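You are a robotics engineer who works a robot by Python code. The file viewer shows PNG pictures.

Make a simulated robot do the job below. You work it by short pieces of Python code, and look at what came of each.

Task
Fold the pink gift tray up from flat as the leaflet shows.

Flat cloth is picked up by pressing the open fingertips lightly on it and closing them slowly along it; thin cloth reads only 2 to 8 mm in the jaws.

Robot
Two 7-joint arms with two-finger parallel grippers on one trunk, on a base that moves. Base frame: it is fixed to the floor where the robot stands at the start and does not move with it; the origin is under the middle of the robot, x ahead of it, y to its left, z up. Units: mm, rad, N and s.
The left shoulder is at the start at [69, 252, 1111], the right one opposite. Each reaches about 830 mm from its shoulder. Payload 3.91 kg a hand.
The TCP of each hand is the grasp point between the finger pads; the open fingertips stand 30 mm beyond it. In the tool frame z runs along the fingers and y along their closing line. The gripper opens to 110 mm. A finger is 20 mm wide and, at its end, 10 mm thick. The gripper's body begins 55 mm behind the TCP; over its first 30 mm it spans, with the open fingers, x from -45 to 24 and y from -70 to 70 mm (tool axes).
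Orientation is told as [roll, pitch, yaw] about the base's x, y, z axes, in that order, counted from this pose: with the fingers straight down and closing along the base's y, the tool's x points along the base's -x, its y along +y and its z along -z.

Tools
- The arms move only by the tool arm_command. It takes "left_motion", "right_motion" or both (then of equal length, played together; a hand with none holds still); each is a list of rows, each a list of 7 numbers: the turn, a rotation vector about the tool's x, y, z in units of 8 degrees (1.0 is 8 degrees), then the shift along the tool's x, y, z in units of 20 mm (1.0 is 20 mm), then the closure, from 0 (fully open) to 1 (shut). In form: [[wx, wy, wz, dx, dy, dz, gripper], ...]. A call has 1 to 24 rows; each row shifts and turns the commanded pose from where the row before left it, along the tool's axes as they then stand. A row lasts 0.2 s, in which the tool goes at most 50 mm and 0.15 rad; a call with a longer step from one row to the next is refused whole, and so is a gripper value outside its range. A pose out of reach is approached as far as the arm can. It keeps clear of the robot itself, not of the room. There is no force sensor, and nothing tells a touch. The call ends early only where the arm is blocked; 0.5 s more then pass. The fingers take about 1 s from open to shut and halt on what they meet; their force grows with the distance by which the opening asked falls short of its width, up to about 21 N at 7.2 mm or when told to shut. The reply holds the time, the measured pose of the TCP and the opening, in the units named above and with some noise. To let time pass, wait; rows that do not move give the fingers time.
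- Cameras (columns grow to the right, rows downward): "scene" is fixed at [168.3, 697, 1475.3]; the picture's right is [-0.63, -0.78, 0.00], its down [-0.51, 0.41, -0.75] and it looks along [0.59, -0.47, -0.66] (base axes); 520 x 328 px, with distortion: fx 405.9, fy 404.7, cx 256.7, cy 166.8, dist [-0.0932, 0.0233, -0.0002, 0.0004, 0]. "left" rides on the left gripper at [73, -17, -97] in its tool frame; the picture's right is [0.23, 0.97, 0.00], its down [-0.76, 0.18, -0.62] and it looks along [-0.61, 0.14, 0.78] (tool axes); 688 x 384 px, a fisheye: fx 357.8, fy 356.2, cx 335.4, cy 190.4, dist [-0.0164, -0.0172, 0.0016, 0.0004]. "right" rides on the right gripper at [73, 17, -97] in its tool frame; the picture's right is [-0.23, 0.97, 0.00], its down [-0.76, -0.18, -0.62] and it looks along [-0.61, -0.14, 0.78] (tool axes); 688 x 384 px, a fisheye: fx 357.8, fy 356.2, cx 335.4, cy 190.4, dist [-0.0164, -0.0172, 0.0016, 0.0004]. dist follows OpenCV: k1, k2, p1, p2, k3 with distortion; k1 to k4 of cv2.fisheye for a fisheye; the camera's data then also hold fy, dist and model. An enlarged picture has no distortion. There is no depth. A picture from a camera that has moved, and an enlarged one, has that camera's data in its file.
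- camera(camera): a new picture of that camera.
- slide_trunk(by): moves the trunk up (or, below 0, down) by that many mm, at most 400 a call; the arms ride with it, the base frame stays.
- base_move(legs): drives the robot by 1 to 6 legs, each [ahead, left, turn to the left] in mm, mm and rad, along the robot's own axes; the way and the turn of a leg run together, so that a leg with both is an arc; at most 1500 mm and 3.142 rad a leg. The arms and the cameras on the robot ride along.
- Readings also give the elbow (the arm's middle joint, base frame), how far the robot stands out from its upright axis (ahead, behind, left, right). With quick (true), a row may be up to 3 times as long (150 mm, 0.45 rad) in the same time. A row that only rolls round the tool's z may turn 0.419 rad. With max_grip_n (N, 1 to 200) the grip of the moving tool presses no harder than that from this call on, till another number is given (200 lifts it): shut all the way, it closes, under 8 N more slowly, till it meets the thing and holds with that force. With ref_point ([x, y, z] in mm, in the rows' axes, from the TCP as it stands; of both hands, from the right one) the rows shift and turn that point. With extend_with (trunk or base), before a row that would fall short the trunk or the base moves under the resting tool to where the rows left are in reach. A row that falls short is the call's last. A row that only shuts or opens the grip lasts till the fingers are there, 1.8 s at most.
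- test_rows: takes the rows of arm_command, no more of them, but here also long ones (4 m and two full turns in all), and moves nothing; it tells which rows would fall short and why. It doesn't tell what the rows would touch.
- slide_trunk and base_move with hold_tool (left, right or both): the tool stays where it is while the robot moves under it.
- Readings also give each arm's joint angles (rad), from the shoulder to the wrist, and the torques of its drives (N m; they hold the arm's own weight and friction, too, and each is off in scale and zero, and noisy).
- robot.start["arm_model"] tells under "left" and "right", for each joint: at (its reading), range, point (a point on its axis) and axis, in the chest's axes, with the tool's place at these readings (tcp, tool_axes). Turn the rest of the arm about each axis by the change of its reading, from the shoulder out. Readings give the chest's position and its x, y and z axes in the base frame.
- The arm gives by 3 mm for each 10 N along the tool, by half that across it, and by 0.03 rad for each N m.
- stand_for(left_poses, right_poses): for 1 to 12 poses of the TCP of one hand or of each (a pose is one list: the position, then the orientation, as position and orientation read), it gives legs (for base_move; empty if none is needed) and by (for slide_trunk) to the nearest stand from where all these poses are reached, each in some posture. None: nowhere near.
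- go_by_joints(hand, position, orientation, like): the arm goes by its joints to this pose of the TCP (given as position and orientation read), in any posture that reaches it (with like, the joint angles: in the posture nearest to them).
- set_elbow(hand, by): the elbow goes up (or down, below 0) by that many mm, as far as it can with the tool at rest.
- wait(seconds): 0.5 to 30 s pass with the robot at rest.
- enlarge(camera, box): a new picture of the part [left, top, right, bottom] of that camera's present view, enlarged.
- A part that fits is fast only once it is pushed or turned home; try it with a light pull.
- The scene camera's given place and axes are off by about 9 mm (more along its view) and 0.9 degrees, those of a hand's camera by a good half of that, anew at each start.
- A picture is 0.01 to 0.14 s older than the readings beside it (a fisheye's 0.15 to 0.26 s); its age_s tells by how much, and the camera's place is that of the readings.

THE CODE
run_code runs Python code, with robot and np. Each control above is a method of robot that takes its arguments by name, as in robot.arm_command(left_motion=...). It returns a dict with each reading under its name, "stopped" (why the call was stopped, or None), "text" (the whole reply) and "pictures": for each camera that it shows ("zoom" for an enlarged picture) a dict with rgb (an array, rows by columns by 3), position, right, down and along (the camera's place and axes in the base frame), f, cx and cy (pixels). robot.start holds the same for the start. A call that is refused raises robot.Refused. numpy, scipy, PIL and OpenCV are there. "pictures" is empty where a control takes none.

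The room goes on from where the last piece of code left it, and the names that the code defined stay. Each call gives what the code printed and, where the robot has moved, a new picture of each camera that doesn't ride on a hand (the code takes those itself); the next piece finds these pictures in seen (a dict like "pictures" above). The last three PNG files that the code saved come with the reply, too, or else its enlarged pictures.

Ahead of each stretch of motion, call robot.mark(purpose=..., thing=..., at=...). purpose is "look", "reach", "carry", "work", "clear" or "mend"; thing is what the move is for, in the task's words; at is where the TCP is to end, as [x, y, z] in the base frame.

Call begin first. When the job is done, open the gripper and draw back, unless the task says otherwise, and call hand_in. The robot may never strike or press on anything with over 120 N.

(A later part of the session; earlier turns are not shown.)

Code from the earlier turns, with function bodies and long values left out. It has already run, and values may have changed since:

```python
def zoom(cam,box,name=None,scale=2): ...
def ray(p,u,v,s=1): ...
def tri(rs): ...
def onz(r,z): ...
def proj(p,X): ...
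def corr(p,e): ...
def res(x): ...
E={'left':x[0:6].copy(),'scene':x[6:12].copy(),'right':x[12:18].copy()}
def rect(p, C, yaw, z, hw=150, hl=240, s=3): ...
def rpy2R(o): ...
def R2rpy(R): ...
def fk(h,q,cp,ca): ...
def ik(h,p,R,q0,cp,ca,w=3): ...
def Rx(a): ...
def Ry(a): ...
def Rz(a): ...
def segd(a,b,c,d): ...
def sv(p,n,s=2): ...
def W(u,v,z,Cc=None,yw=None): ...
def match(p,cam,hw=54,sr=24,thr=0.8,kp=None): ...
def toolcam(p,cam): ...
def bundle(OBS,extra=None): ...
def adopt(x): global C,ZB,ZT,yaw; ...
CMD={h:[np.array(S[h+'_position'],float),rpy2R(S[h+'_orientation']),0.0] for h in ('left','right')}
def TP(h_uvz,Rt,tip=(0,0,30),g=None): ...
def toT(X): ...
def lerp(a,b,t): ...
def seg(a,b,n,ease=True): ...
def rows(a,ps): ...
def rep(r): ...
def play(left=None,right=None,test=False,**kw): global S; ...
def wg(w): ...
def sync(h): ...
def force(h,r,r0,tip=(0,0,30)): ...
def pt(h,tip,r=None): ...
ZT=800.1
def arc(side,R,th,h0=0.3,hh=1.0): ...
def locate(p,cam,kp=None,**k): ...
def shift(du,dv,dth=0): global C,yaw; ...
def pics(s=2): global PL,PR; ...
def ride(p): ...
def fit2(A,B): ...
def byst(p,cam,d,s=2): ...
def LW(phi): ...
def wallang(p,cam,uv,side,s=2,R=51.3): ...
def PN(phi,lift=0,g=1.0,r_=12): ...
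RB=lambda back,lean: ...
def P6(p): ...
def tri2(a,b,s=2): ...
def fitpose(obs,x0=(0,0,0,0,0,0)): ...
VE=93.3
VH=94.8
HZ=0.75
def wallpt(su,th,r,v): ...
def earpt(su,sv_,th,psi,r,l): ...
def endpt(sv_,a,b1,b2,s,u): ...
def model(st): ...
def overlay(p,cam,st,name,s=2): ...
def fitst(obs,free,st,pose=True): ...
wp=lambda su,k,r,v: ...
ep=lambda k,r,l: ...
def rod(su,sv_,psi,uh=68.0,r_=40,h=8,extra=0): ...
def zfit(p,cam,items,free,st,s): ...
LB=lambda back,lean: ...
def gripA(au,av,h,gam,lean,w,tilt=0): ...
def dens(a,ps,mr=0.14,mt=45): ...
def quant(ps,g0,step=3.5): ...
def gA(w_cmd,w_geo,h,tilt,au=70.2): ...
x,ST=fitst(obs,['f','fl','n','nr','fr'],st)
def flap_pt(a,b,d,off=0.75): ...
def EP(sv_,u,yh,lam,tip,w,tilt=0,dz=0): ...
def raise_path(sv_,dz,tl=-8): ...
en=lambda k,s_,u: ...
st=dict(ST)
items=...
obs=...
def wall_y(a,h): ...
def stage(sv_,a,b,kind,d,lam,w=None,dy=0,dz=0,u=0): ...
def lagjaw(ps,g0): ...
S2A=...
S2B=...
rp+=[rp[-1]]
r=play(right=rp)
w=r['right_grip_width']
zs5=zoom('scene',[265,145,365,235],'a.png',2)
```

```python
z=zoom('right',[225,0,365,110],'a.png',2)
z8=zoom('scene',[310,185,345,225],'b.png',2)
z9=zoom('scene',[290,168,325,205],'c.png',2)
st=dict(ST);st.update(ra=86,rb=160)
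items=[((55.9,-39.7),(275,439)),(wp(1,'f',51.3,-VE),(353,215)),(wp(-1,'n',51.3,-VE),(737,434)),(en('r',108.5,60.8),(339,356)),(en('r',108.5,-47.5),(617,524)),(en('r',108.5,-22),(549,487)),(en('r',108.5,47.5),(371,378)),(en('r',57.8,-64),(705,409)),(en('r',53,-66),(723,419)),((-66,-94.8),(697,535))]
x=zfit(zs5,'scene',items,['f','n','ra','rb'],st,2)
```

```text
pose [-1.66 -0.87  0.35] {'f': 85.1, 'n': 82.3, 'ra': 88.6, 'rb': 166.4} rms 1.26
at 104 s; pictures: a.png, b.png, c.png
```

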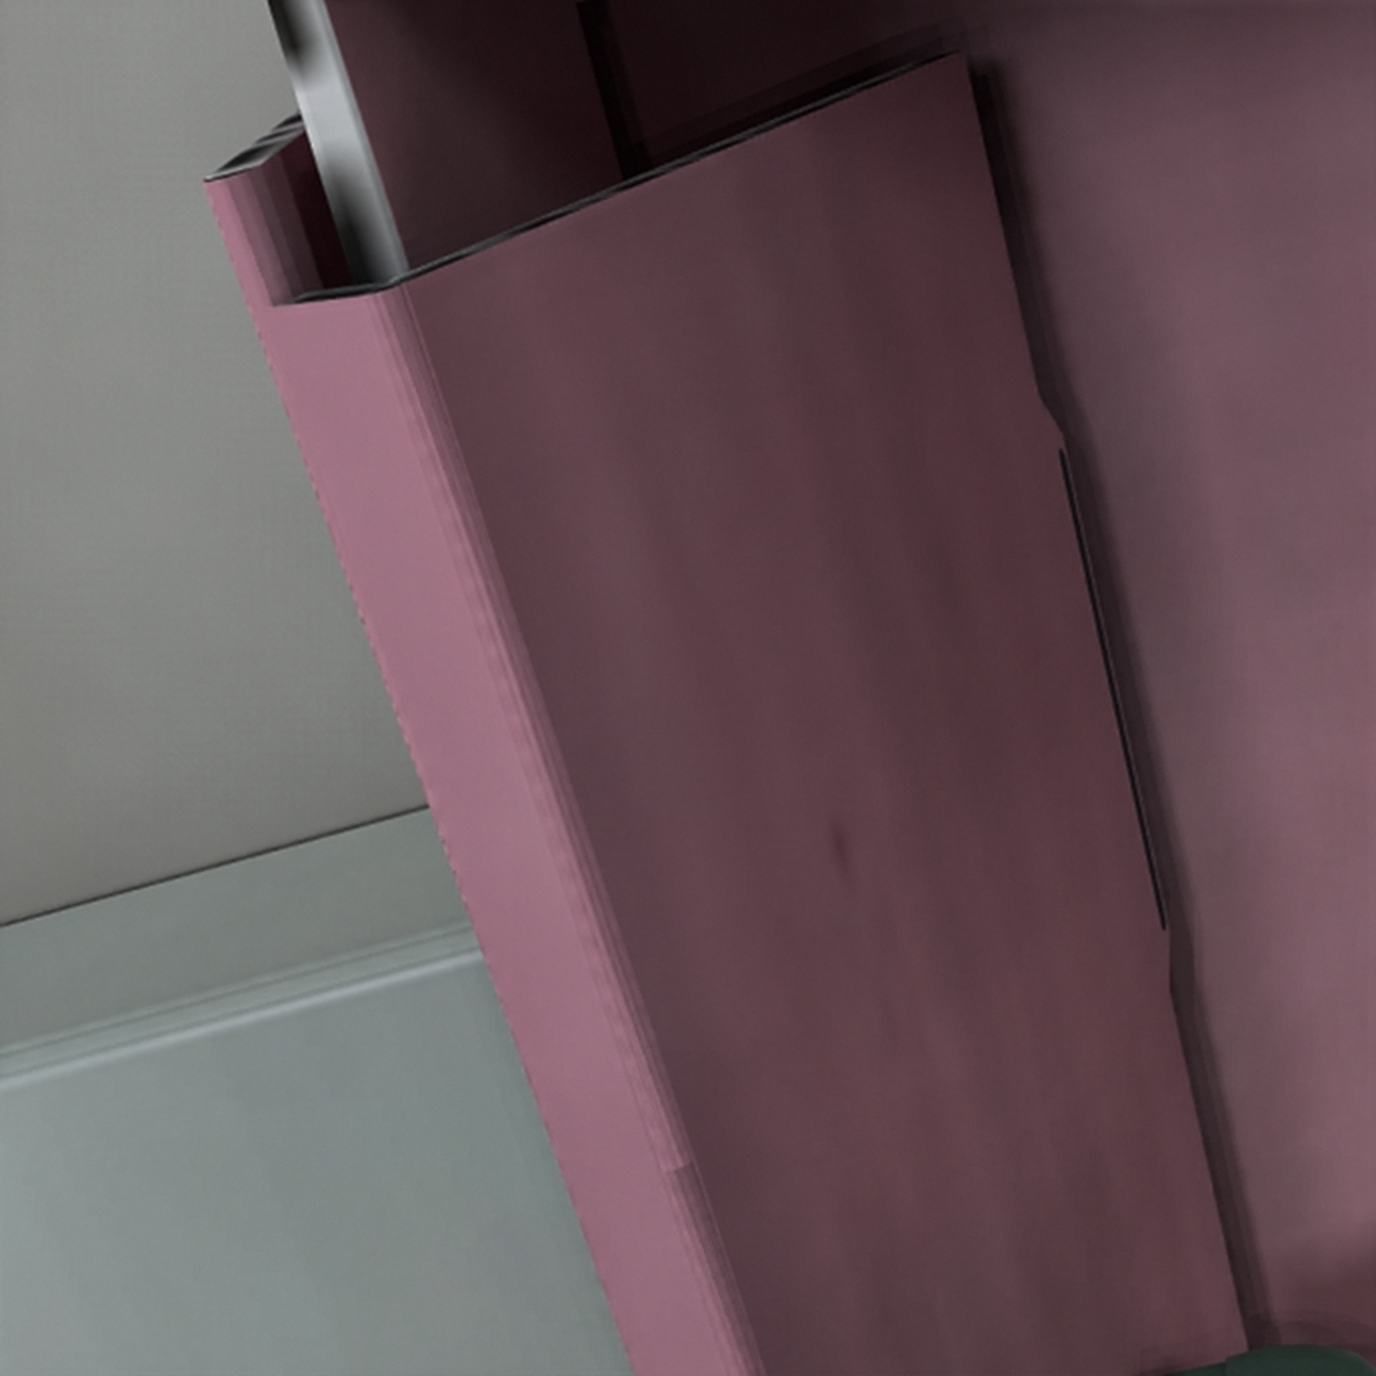

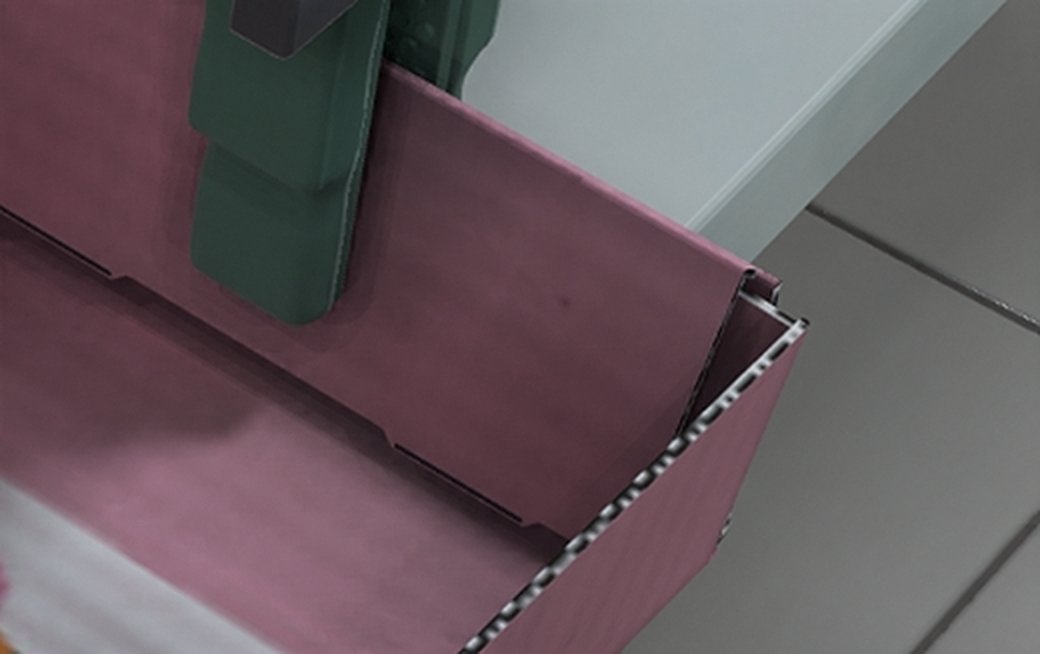

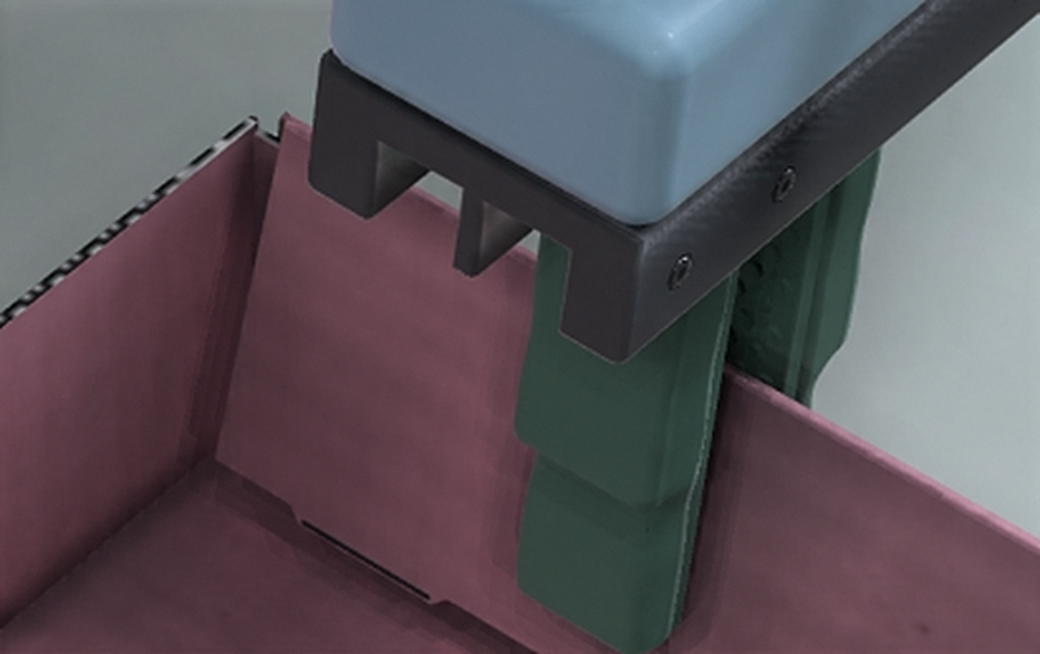

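```python
rp=[EP(-1,0,(y,21),0,(0,0,30),w) for y,w in ((91.5,9),(92.5,4),(93.2,0),(93.2,0),(93.2,0),(93.2,0))]
r=play(right=rp);pics();w=r['right_grip_width'];print(pt('right',(0,w/2,30)),pt('right',(0,-w/2,30)))
z=zoom('right',[225,0,365,110],'a.png',2)
z8=zoom('scene',[290,165,350,230],'b.png',2)
```

```text
left tip [54.79 61.34  6.3 ] meas-cmd [-0.1  -0.15 11.12] rot [-0.47  0.35  0.13] w 31.9 tq [8.0, 0.51, 0.08, -0.82, -0.91, -0.56, -0.18]
right tip [ -0.41 -93.93  20.7 ] meas-cmd [-0.53 -0.65 -0.3 ] rot [-0.17 -0.23  0.22] w 5.2 tq [16.16, -0.99, 8.77, 2.52, -0.01, -0.79, -0.01]
[ -0.42 -91.34  20.69] [ -0.4  -96.53  20.71]
at 106 s; pictures: scene, r.png, a.png, b.png
```

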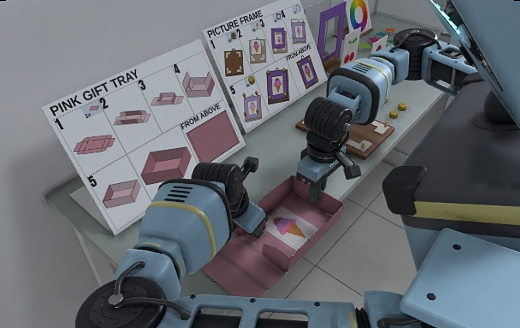

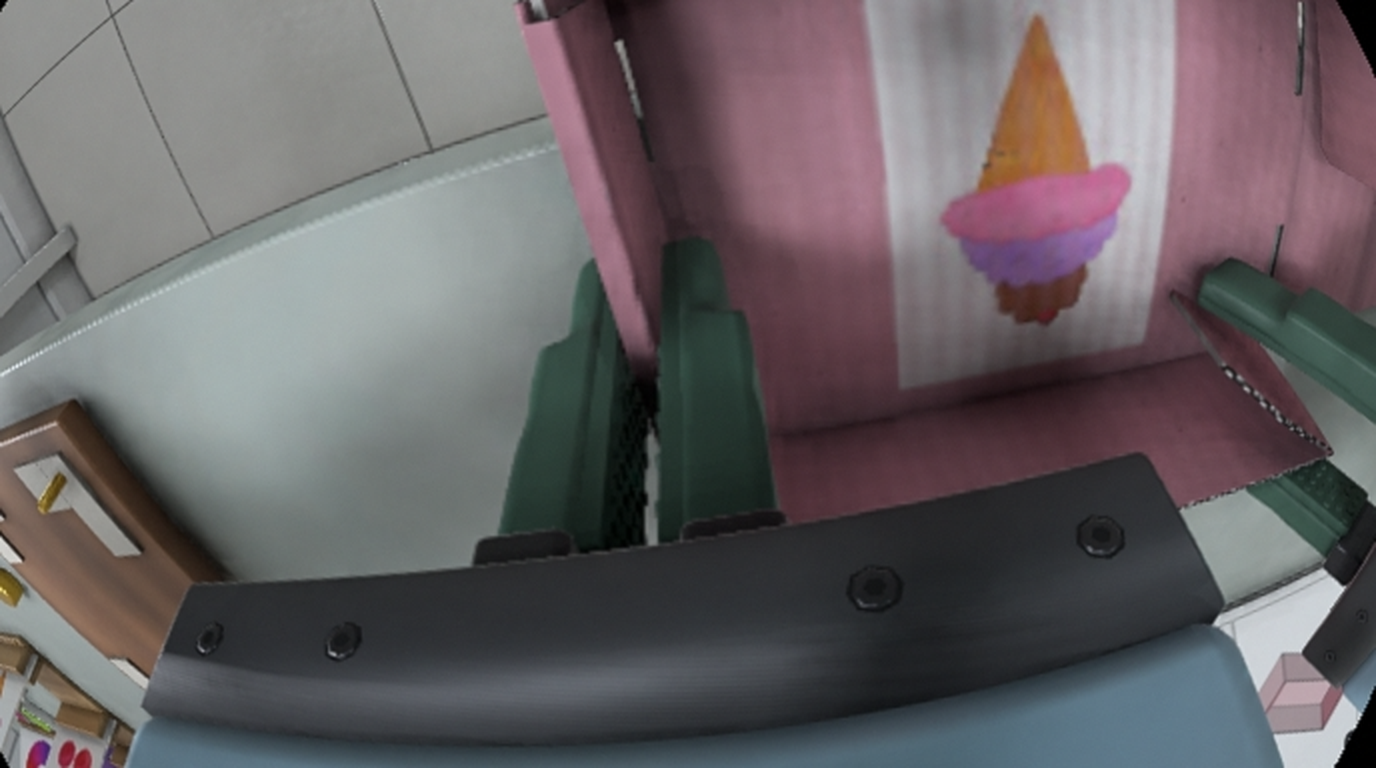

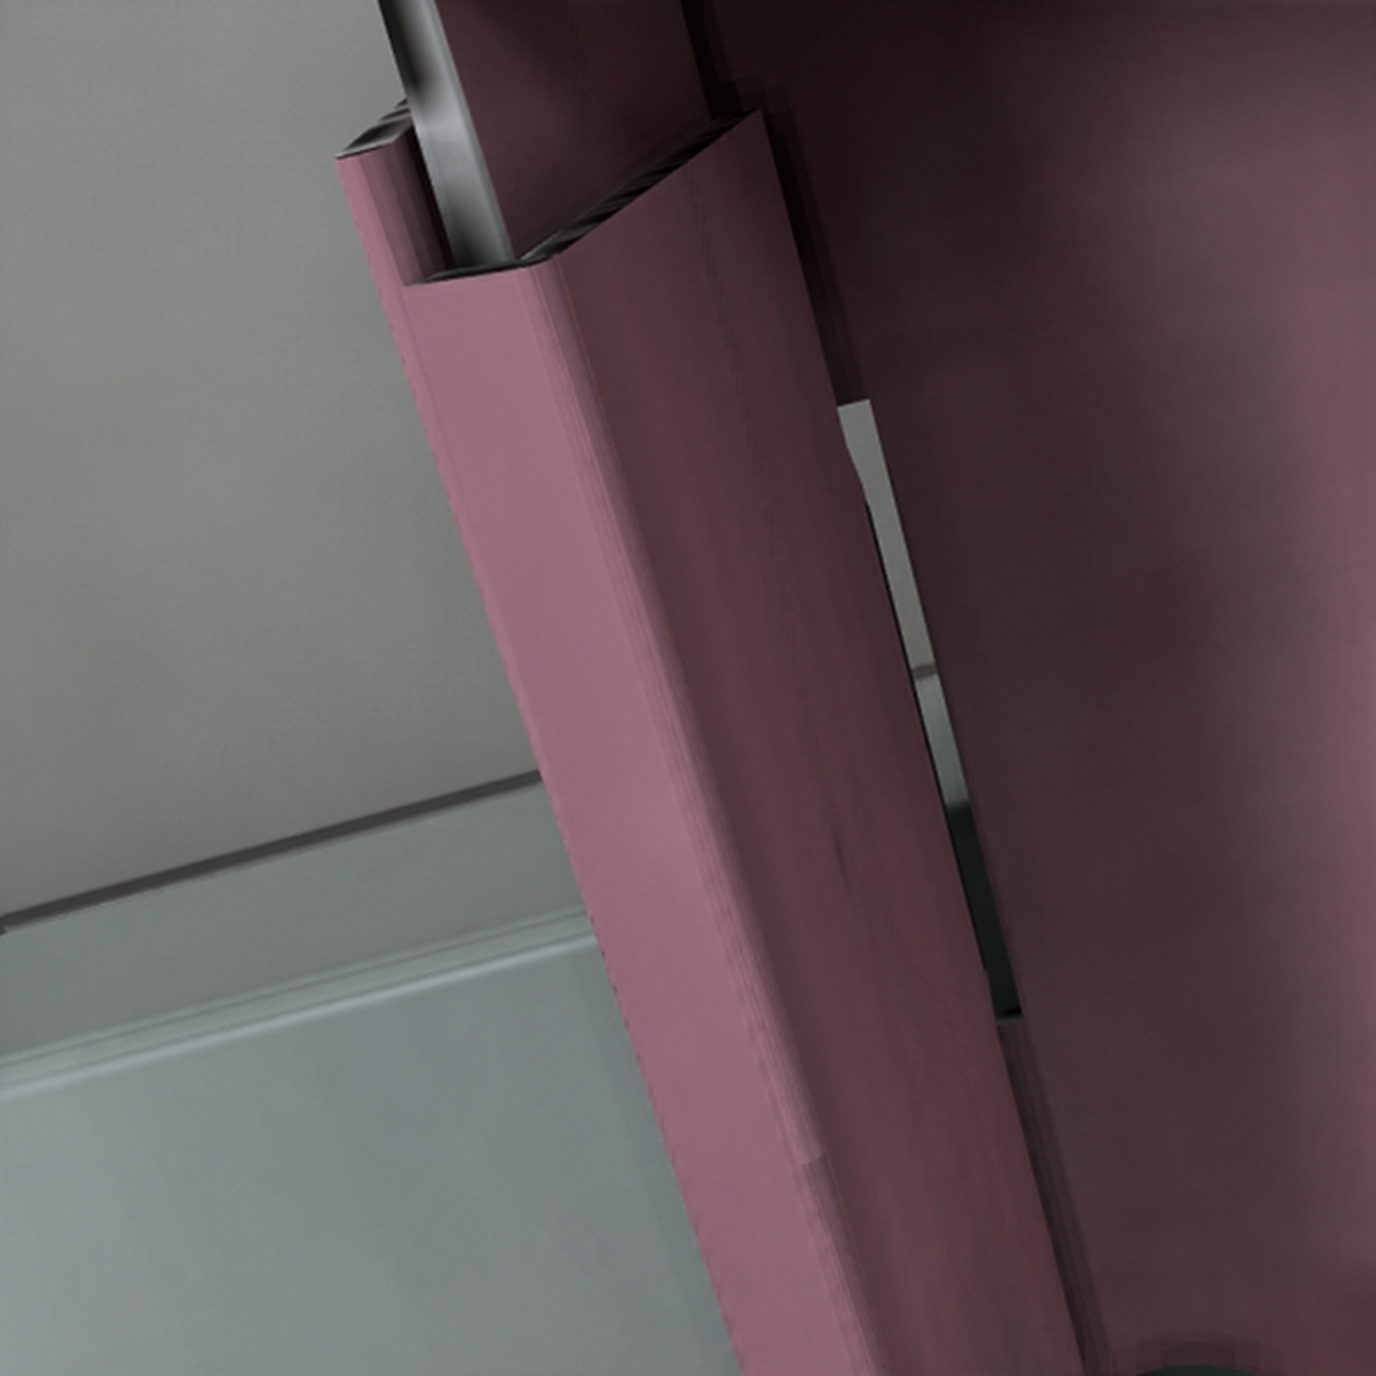

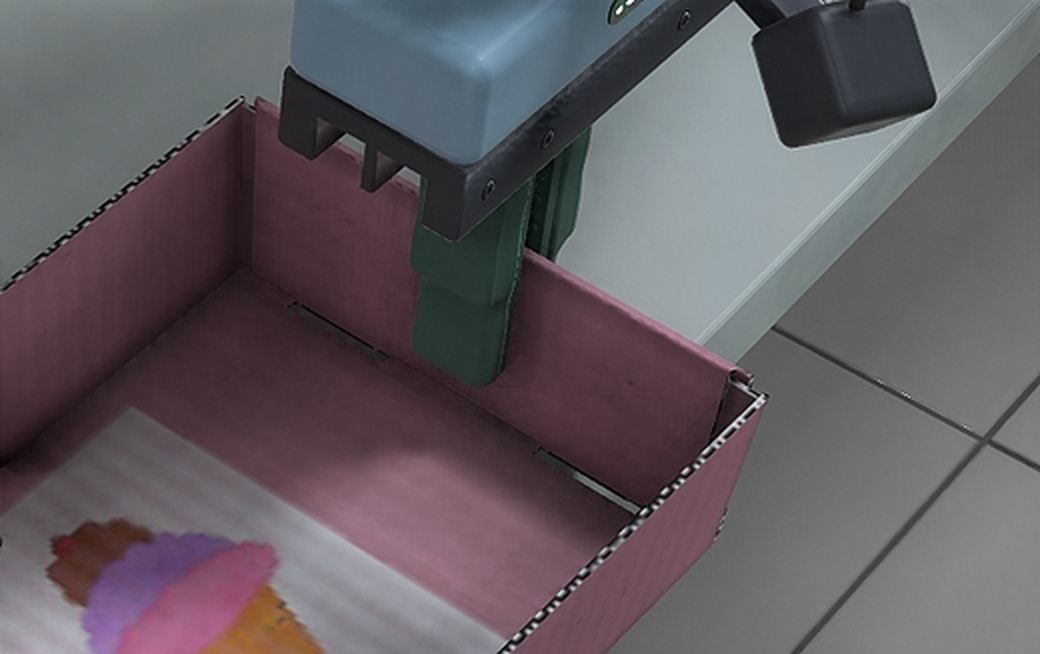

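```python
z8=zoom('scene',[300,190,320,205],'a.png',2)
z9=zoom('scene',[316,198,340,220],'b.png',2)
z=zoom('right',[290,10,345,95],'c.png',1)
```

```text
at 106 s; pictures: a.png, b.png, c.png
```

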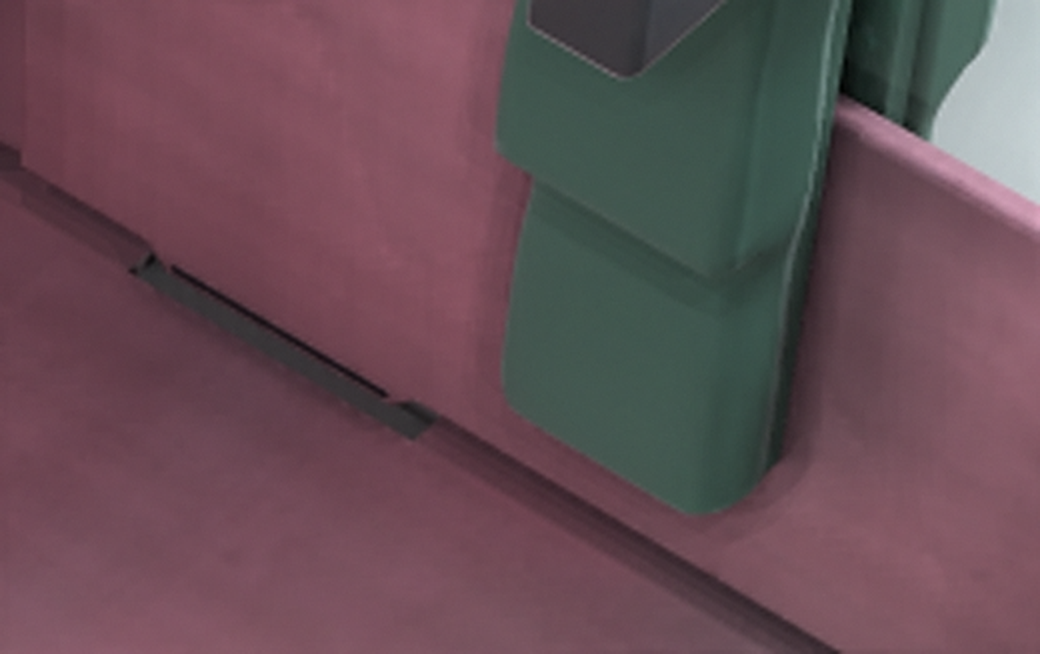

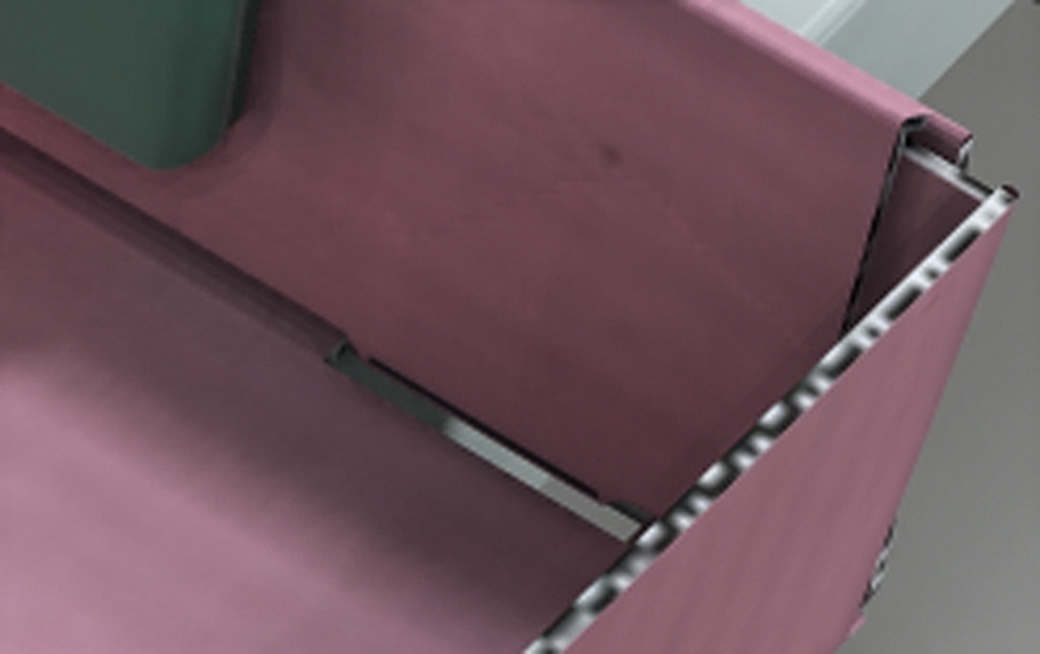

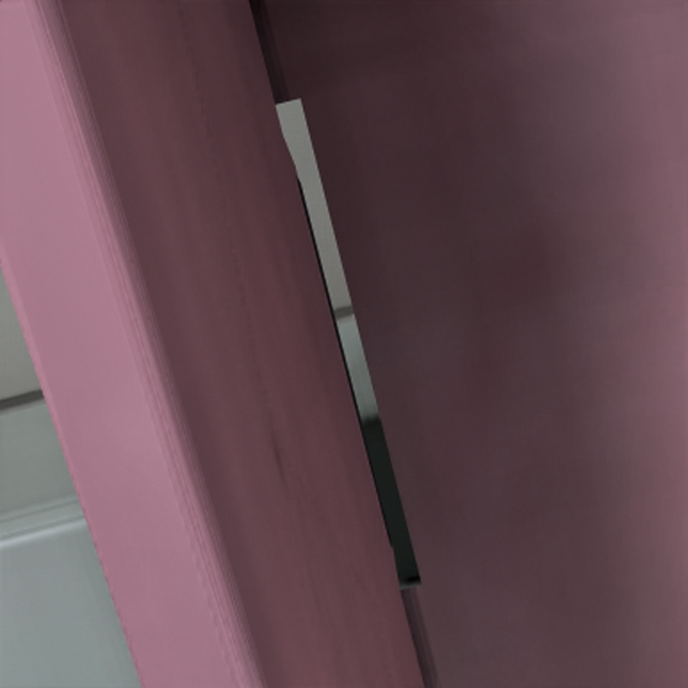

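```python
def reltri(views,Xref):
    rs=[];Xw=W(Xref[0],Xref[1],ZT+Xref[2])
    for p,cam,ref,uv,s in views:
        pc=corr(p,E[cam]);d=(proj(pc,Xw)[0]+.5)*s-.5-np.array(ref)
        rs.append(ray(pc,*(np.array(uv)+d),s))
    X,e=tri(rs);return toT(X),e
print(reltri([(z9,'scene',(328,361),(366,361),2),(z,'right',(421,583),(393,547),1)],(-21.3,-89,1.5)))
print(reltri([(z9,'scene',(328,361),(352,343),2),(z,'right',(421,583),(394,570),1)],(-21.3,-89,1.5)))
```

```text
(array([-24.16, -90.01,   2.67]), [0.1, 0.1])
(array([-22.82, -90.19,   3.4 ]), [0.3, 0.3])
at 106 s; pictures: none, as the robot has not moved
```

```python
rp=[EP(-1,0,(92.6,h),0,(0,0,30),0) for h in (19,16,12,8,6,6,6)]
r=play(right=rp,max_grip_n=11);w=r['right_grip_width'];print(pt('right',(0,w/2,30)),pt('right',(0,-w/2,30)))
z9=zoom('scene',[316,198,340,220],'b.png',2)
z=zoom('right',[240,0,345,105],'c.png',2)
```

```text
left tip [54.69 61.36  6.3 ] meas-cmd [-0.19 -0.13 11.12] rot [-0.47  0.35  0.13] w 31.7 tq [7.85, 0.27, -0.02, 0.11, -0.77, -0.64, -0.16]
right tip [ -0.21 -93.19   8.9 ] meas-cmd [-0.51 -0.44  2.9 ] rot [-0.29 -0.57  0.11] w 5.9 tq [12.19, -1.71, 5.77, 2.11, -0.03, -1.26, 0.07]
[ -0.22 -90.24   8.89] [ -0.2  -96.14   8.92]
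at 108 s; pictures: scene, b.png, c.png
```

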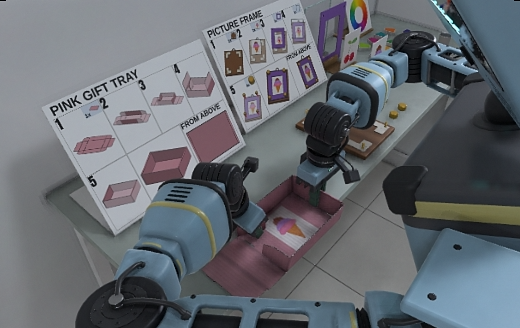

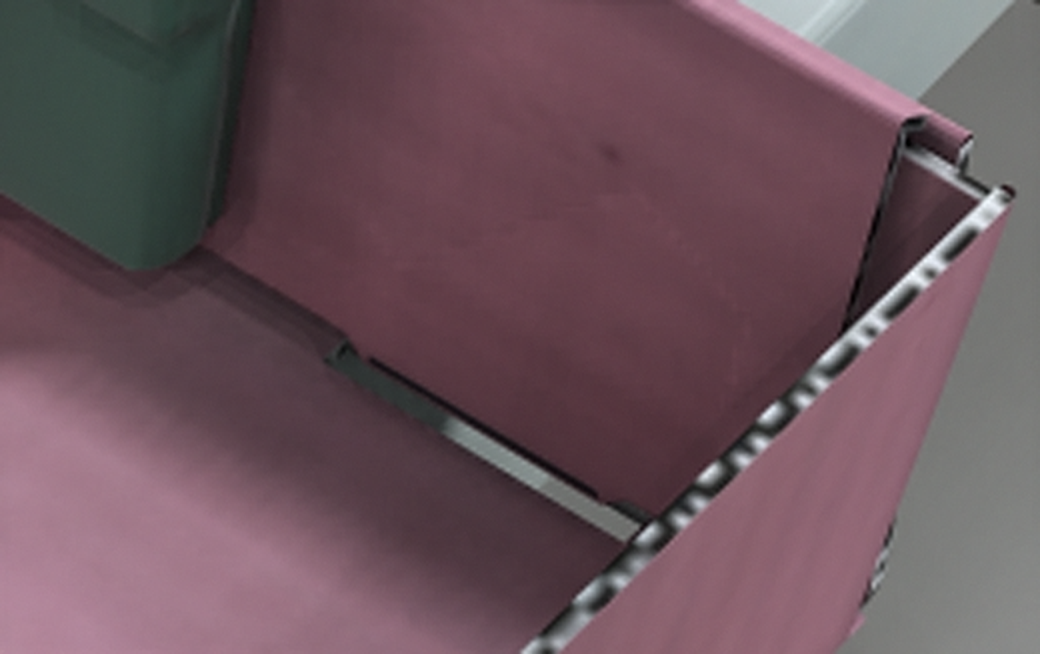

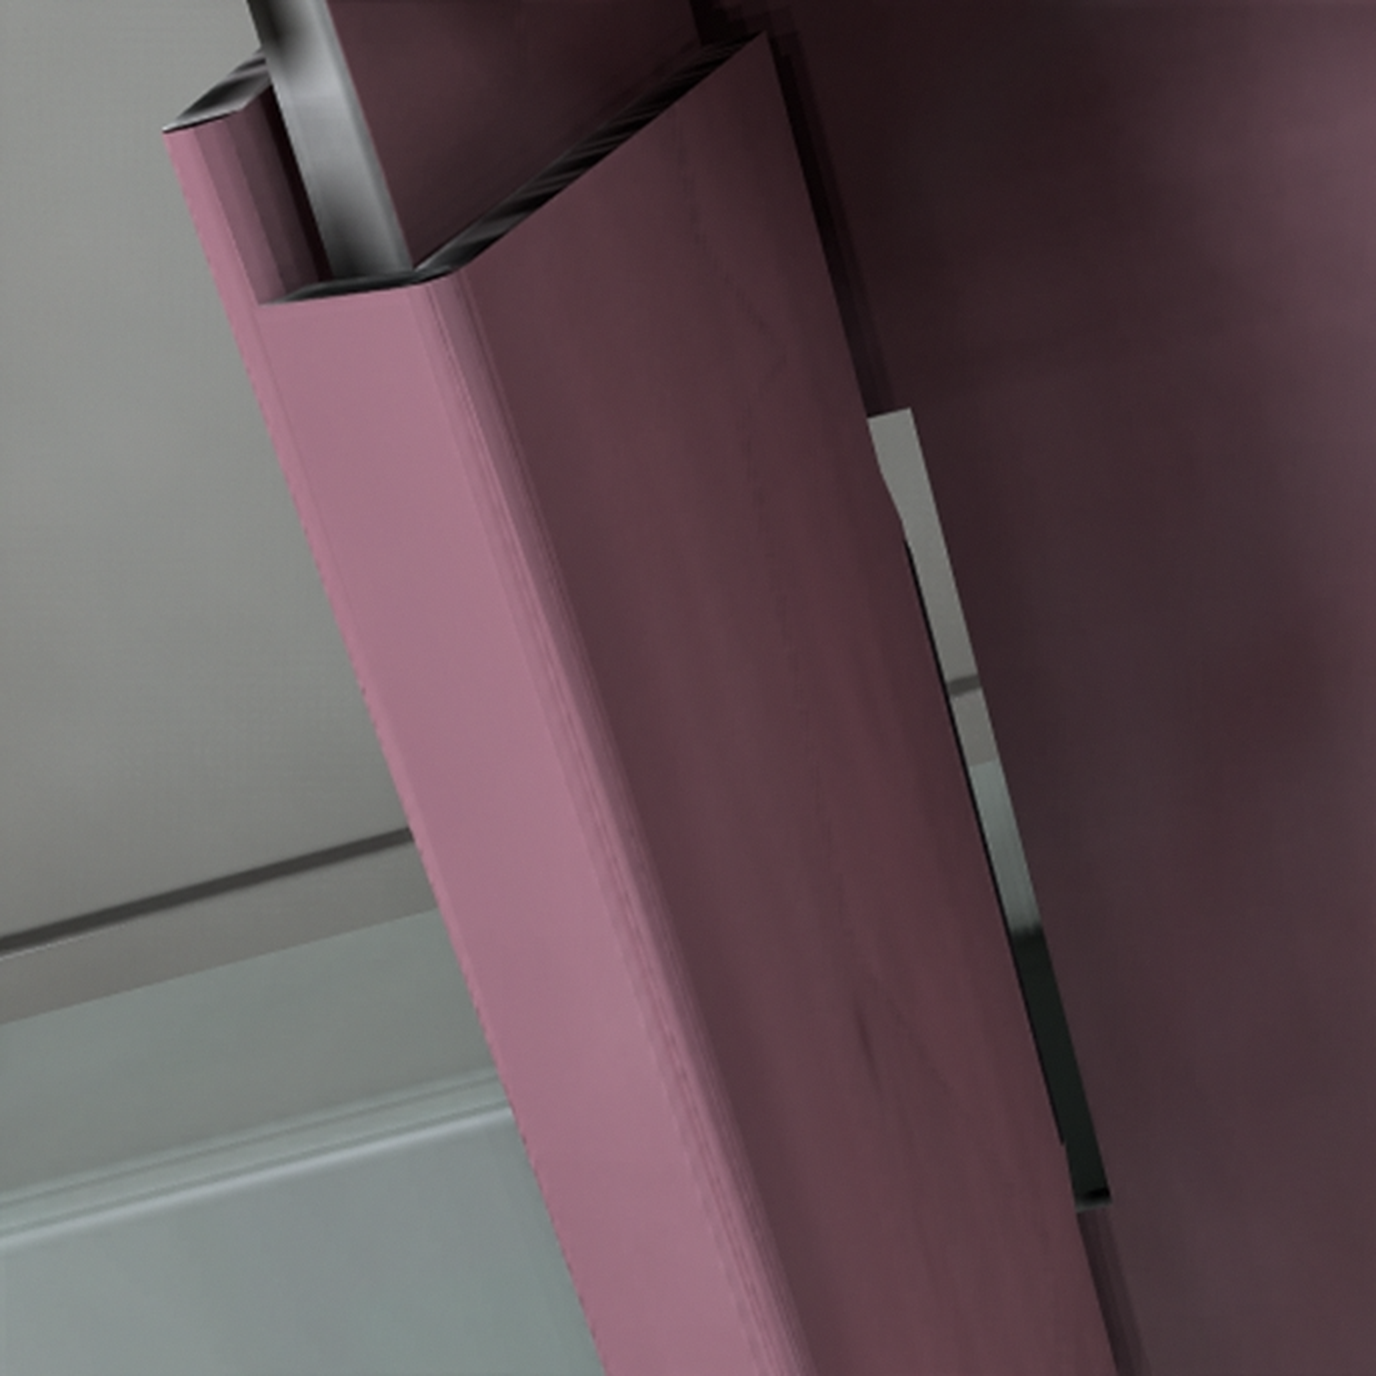

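```python
rp=[EP(-1,0,(92.6,h),0,(0,0,30),w) for h,w in ((9,10),(11,16),(13,20),(13,20),(13,20))]
r=play(right=rp,max_grip_n=200);w=r['right_grip_width'];print(pt('right',(0,w/2,30)),pt('right',(0,-w/2,30)))
z9=zoom('scene',[290,165,350,230],'b.png',2)
z=zoom('right',[240,0,380,140],'c.png',2);PR=robot.camera(camera='right')['pictures']['right'];sv(PR,'r.png')
```

```text
left tip [54.82 61.29  6.33] meas-cmd [-0.1  -0.15 11.12] rot [-0.58  0.36  0.24] w 31.8 tq [7.87, 1.06, 0.16, -0.21, -1.03, -0.74, -0.18]
right tip [ -0.12 -90.89  10.6 ] meas-cmd [-0.3   1.65 -2.4 ] rot [ 0.12 -0.34  0.17] w 20.3 tq [17.27, 1.32, 7.62, 2.74, 0.06, 0.24, -0.11]
[ -0.15 -80.74  10.62] [  -0.09 -101.04   10.58]
at 109 s; pictures: scene, b.png, c.png, r.png
```

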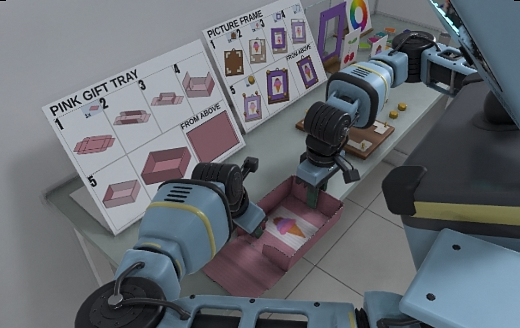

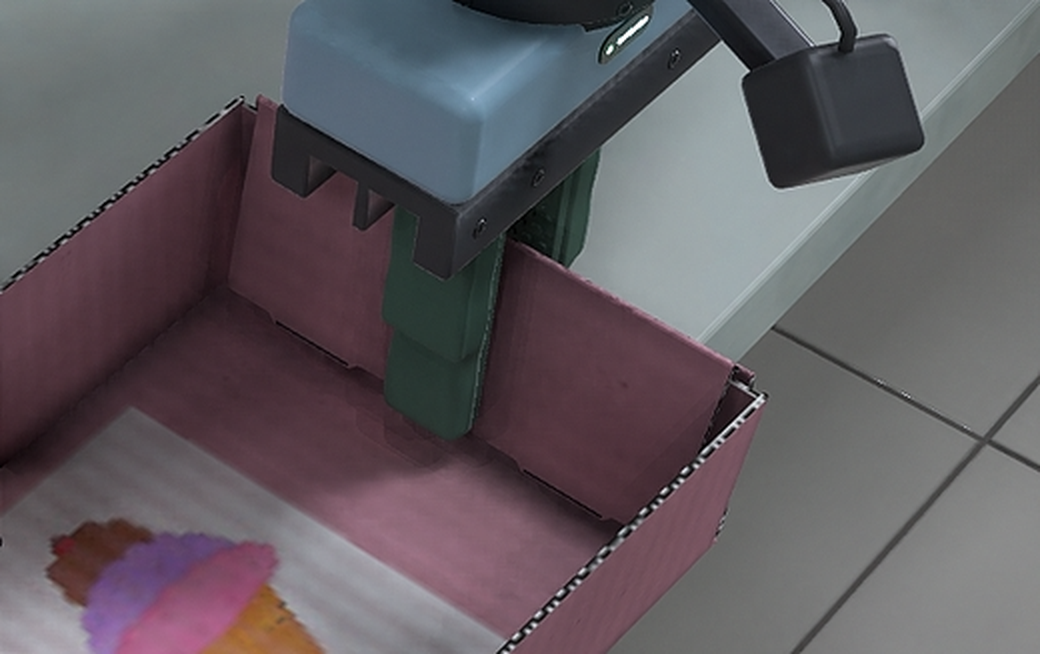

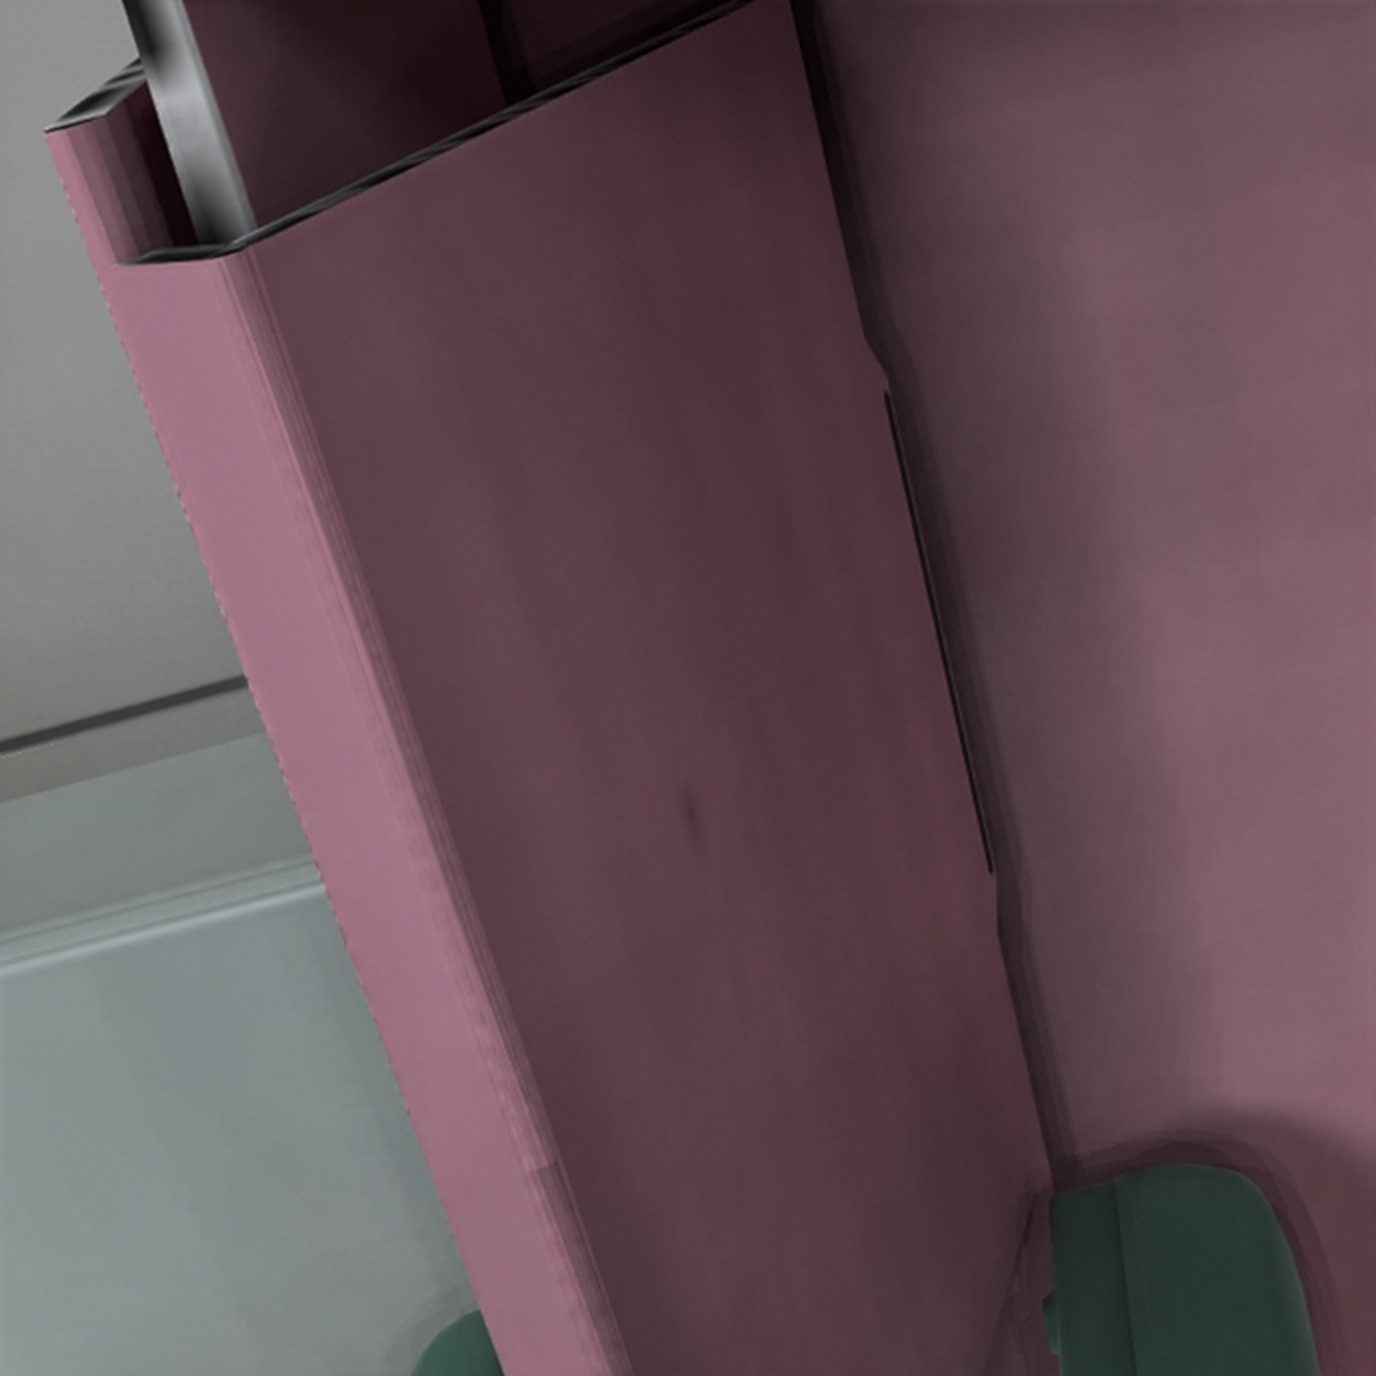

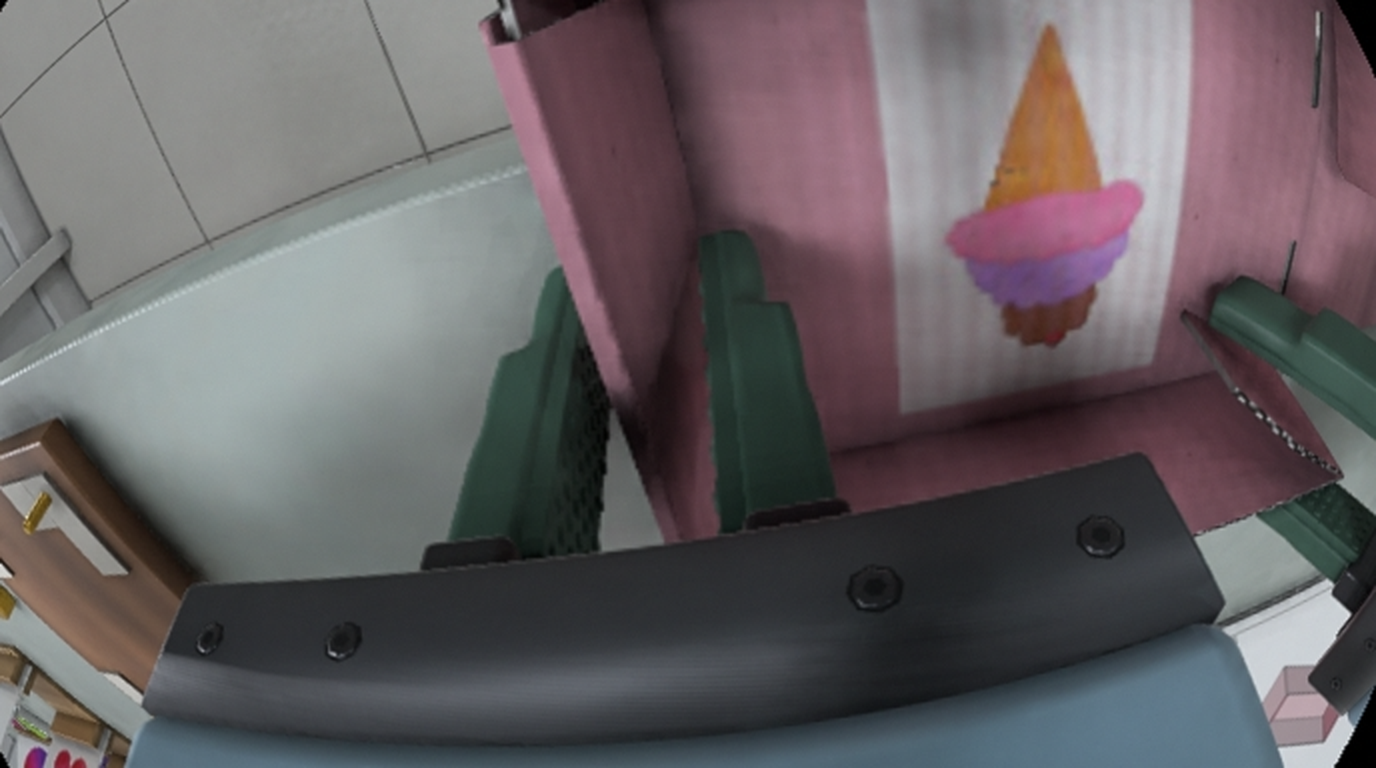

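```python
import inspect
print(S2A,S2B)
pics()
zoom('scene',[270,140,370,240],'z.png',6)
```

```text
[(88, 28, 'K', 18, 38, 8), (87, 33, 'K', 26, 38, 19), (86, 40, 'K', 34, 37, 30), (85, 49, 'K', 40, 36, 41), (84, 60, 'K', 42, 35, 50), (84, 72, 'P', 32, 34, 50), (84, 84, 'P', 32, 32, 46), (84, 95, 'P', 32, 30, None)] [(84.5, 105, 'P', 32, 26), (85, 116, 'P', 32, 22), (85, 127, 'P', 32, 17), (85, 138, 'P', 32, 12), (86, 149, 'P', 33, 7), (86, 159, 'P', 34, 3), (87, 168, 'P', 35, 1)]
at 109 s; pictures: l.png, r.png
```

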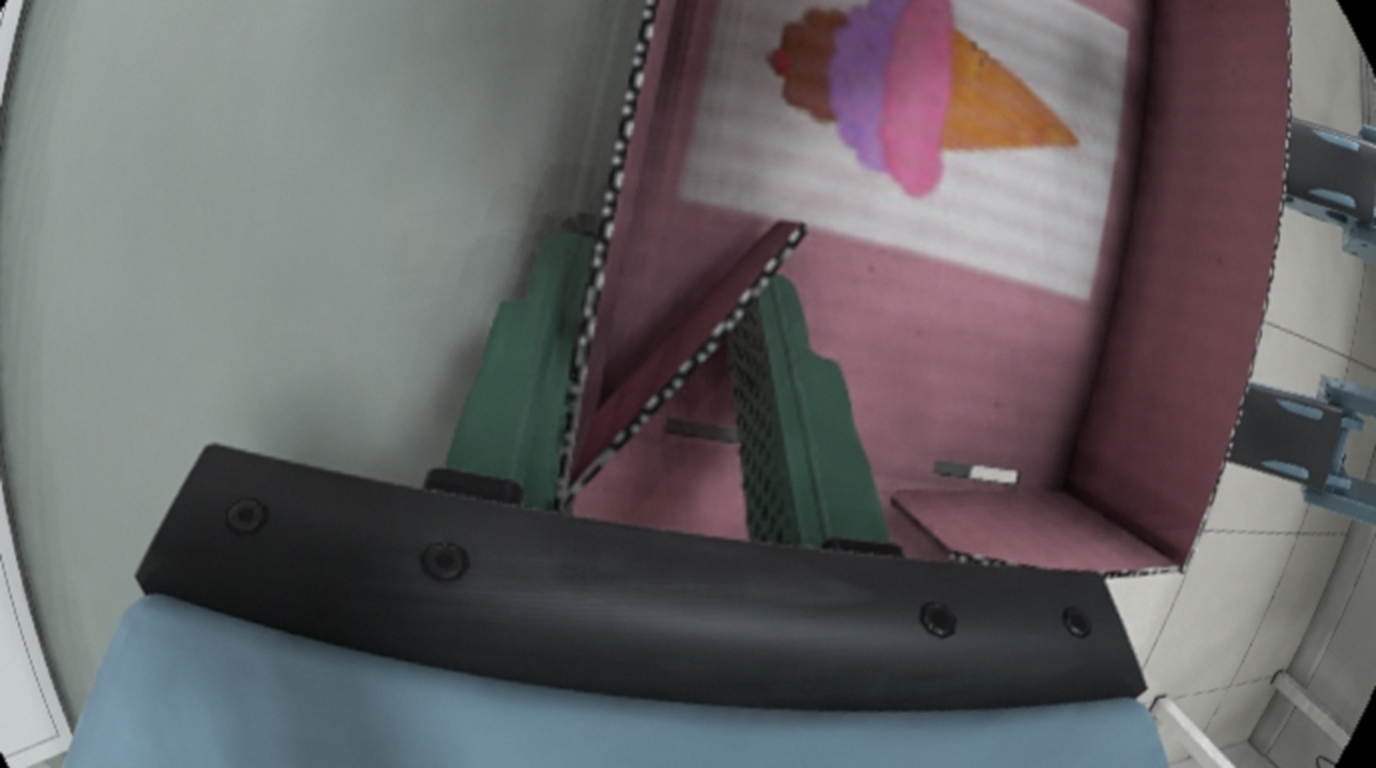

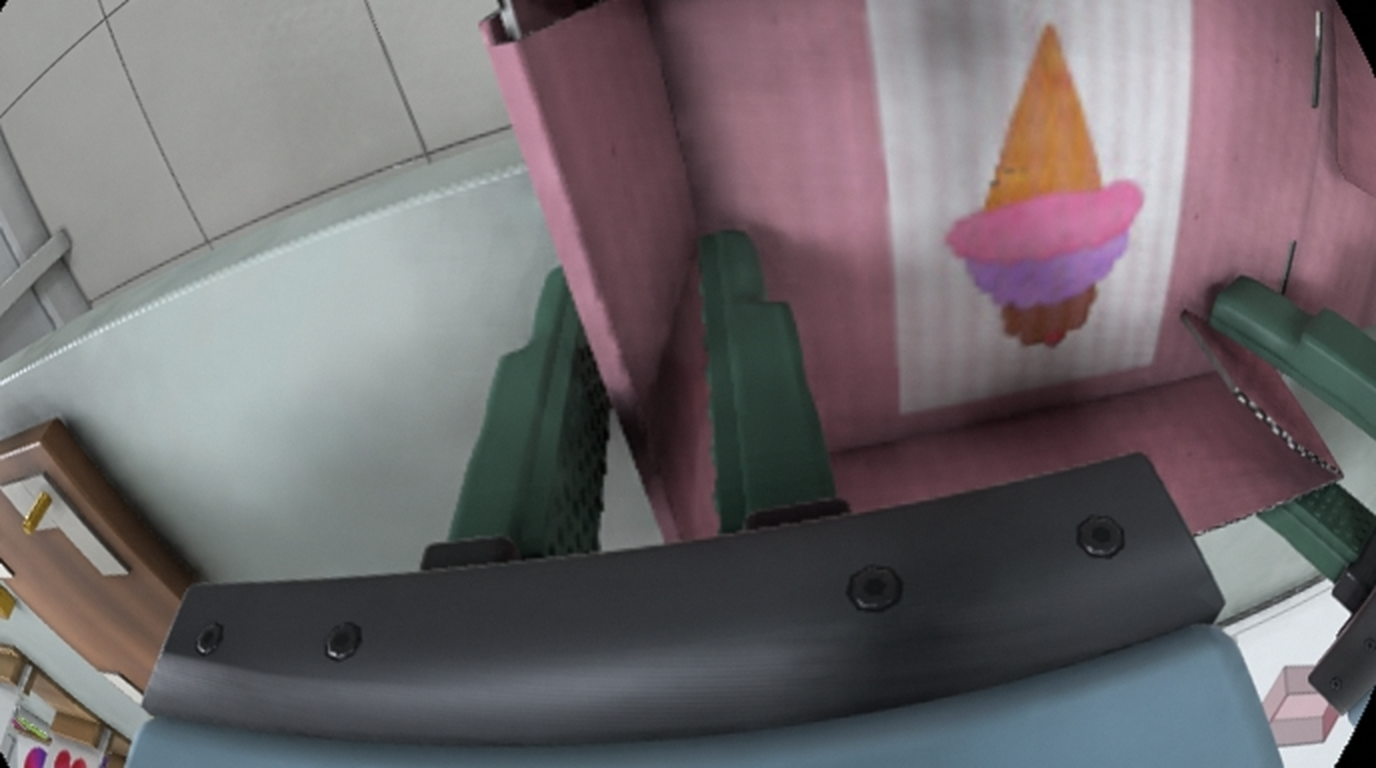

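View /tmp/z.png

```text
The path /tmp/z.png does not exist. Please provide a valid path.
```

```python
import os;print(os.getcwd())
p=zoom('scene',[270,140,370,240],'z.png',1);print(p['rgb'].shape)
zoom('right',[220,0,400,180],'z2.png',2)
ps=robot.camera(camera='scene')['pictures']['scene'];sv(ps,'s.png',3)
```

```text
/workdir/runs/start0
(327, 520, 3)
at 109 s; pictures: z.png, z2.png, s.png
```

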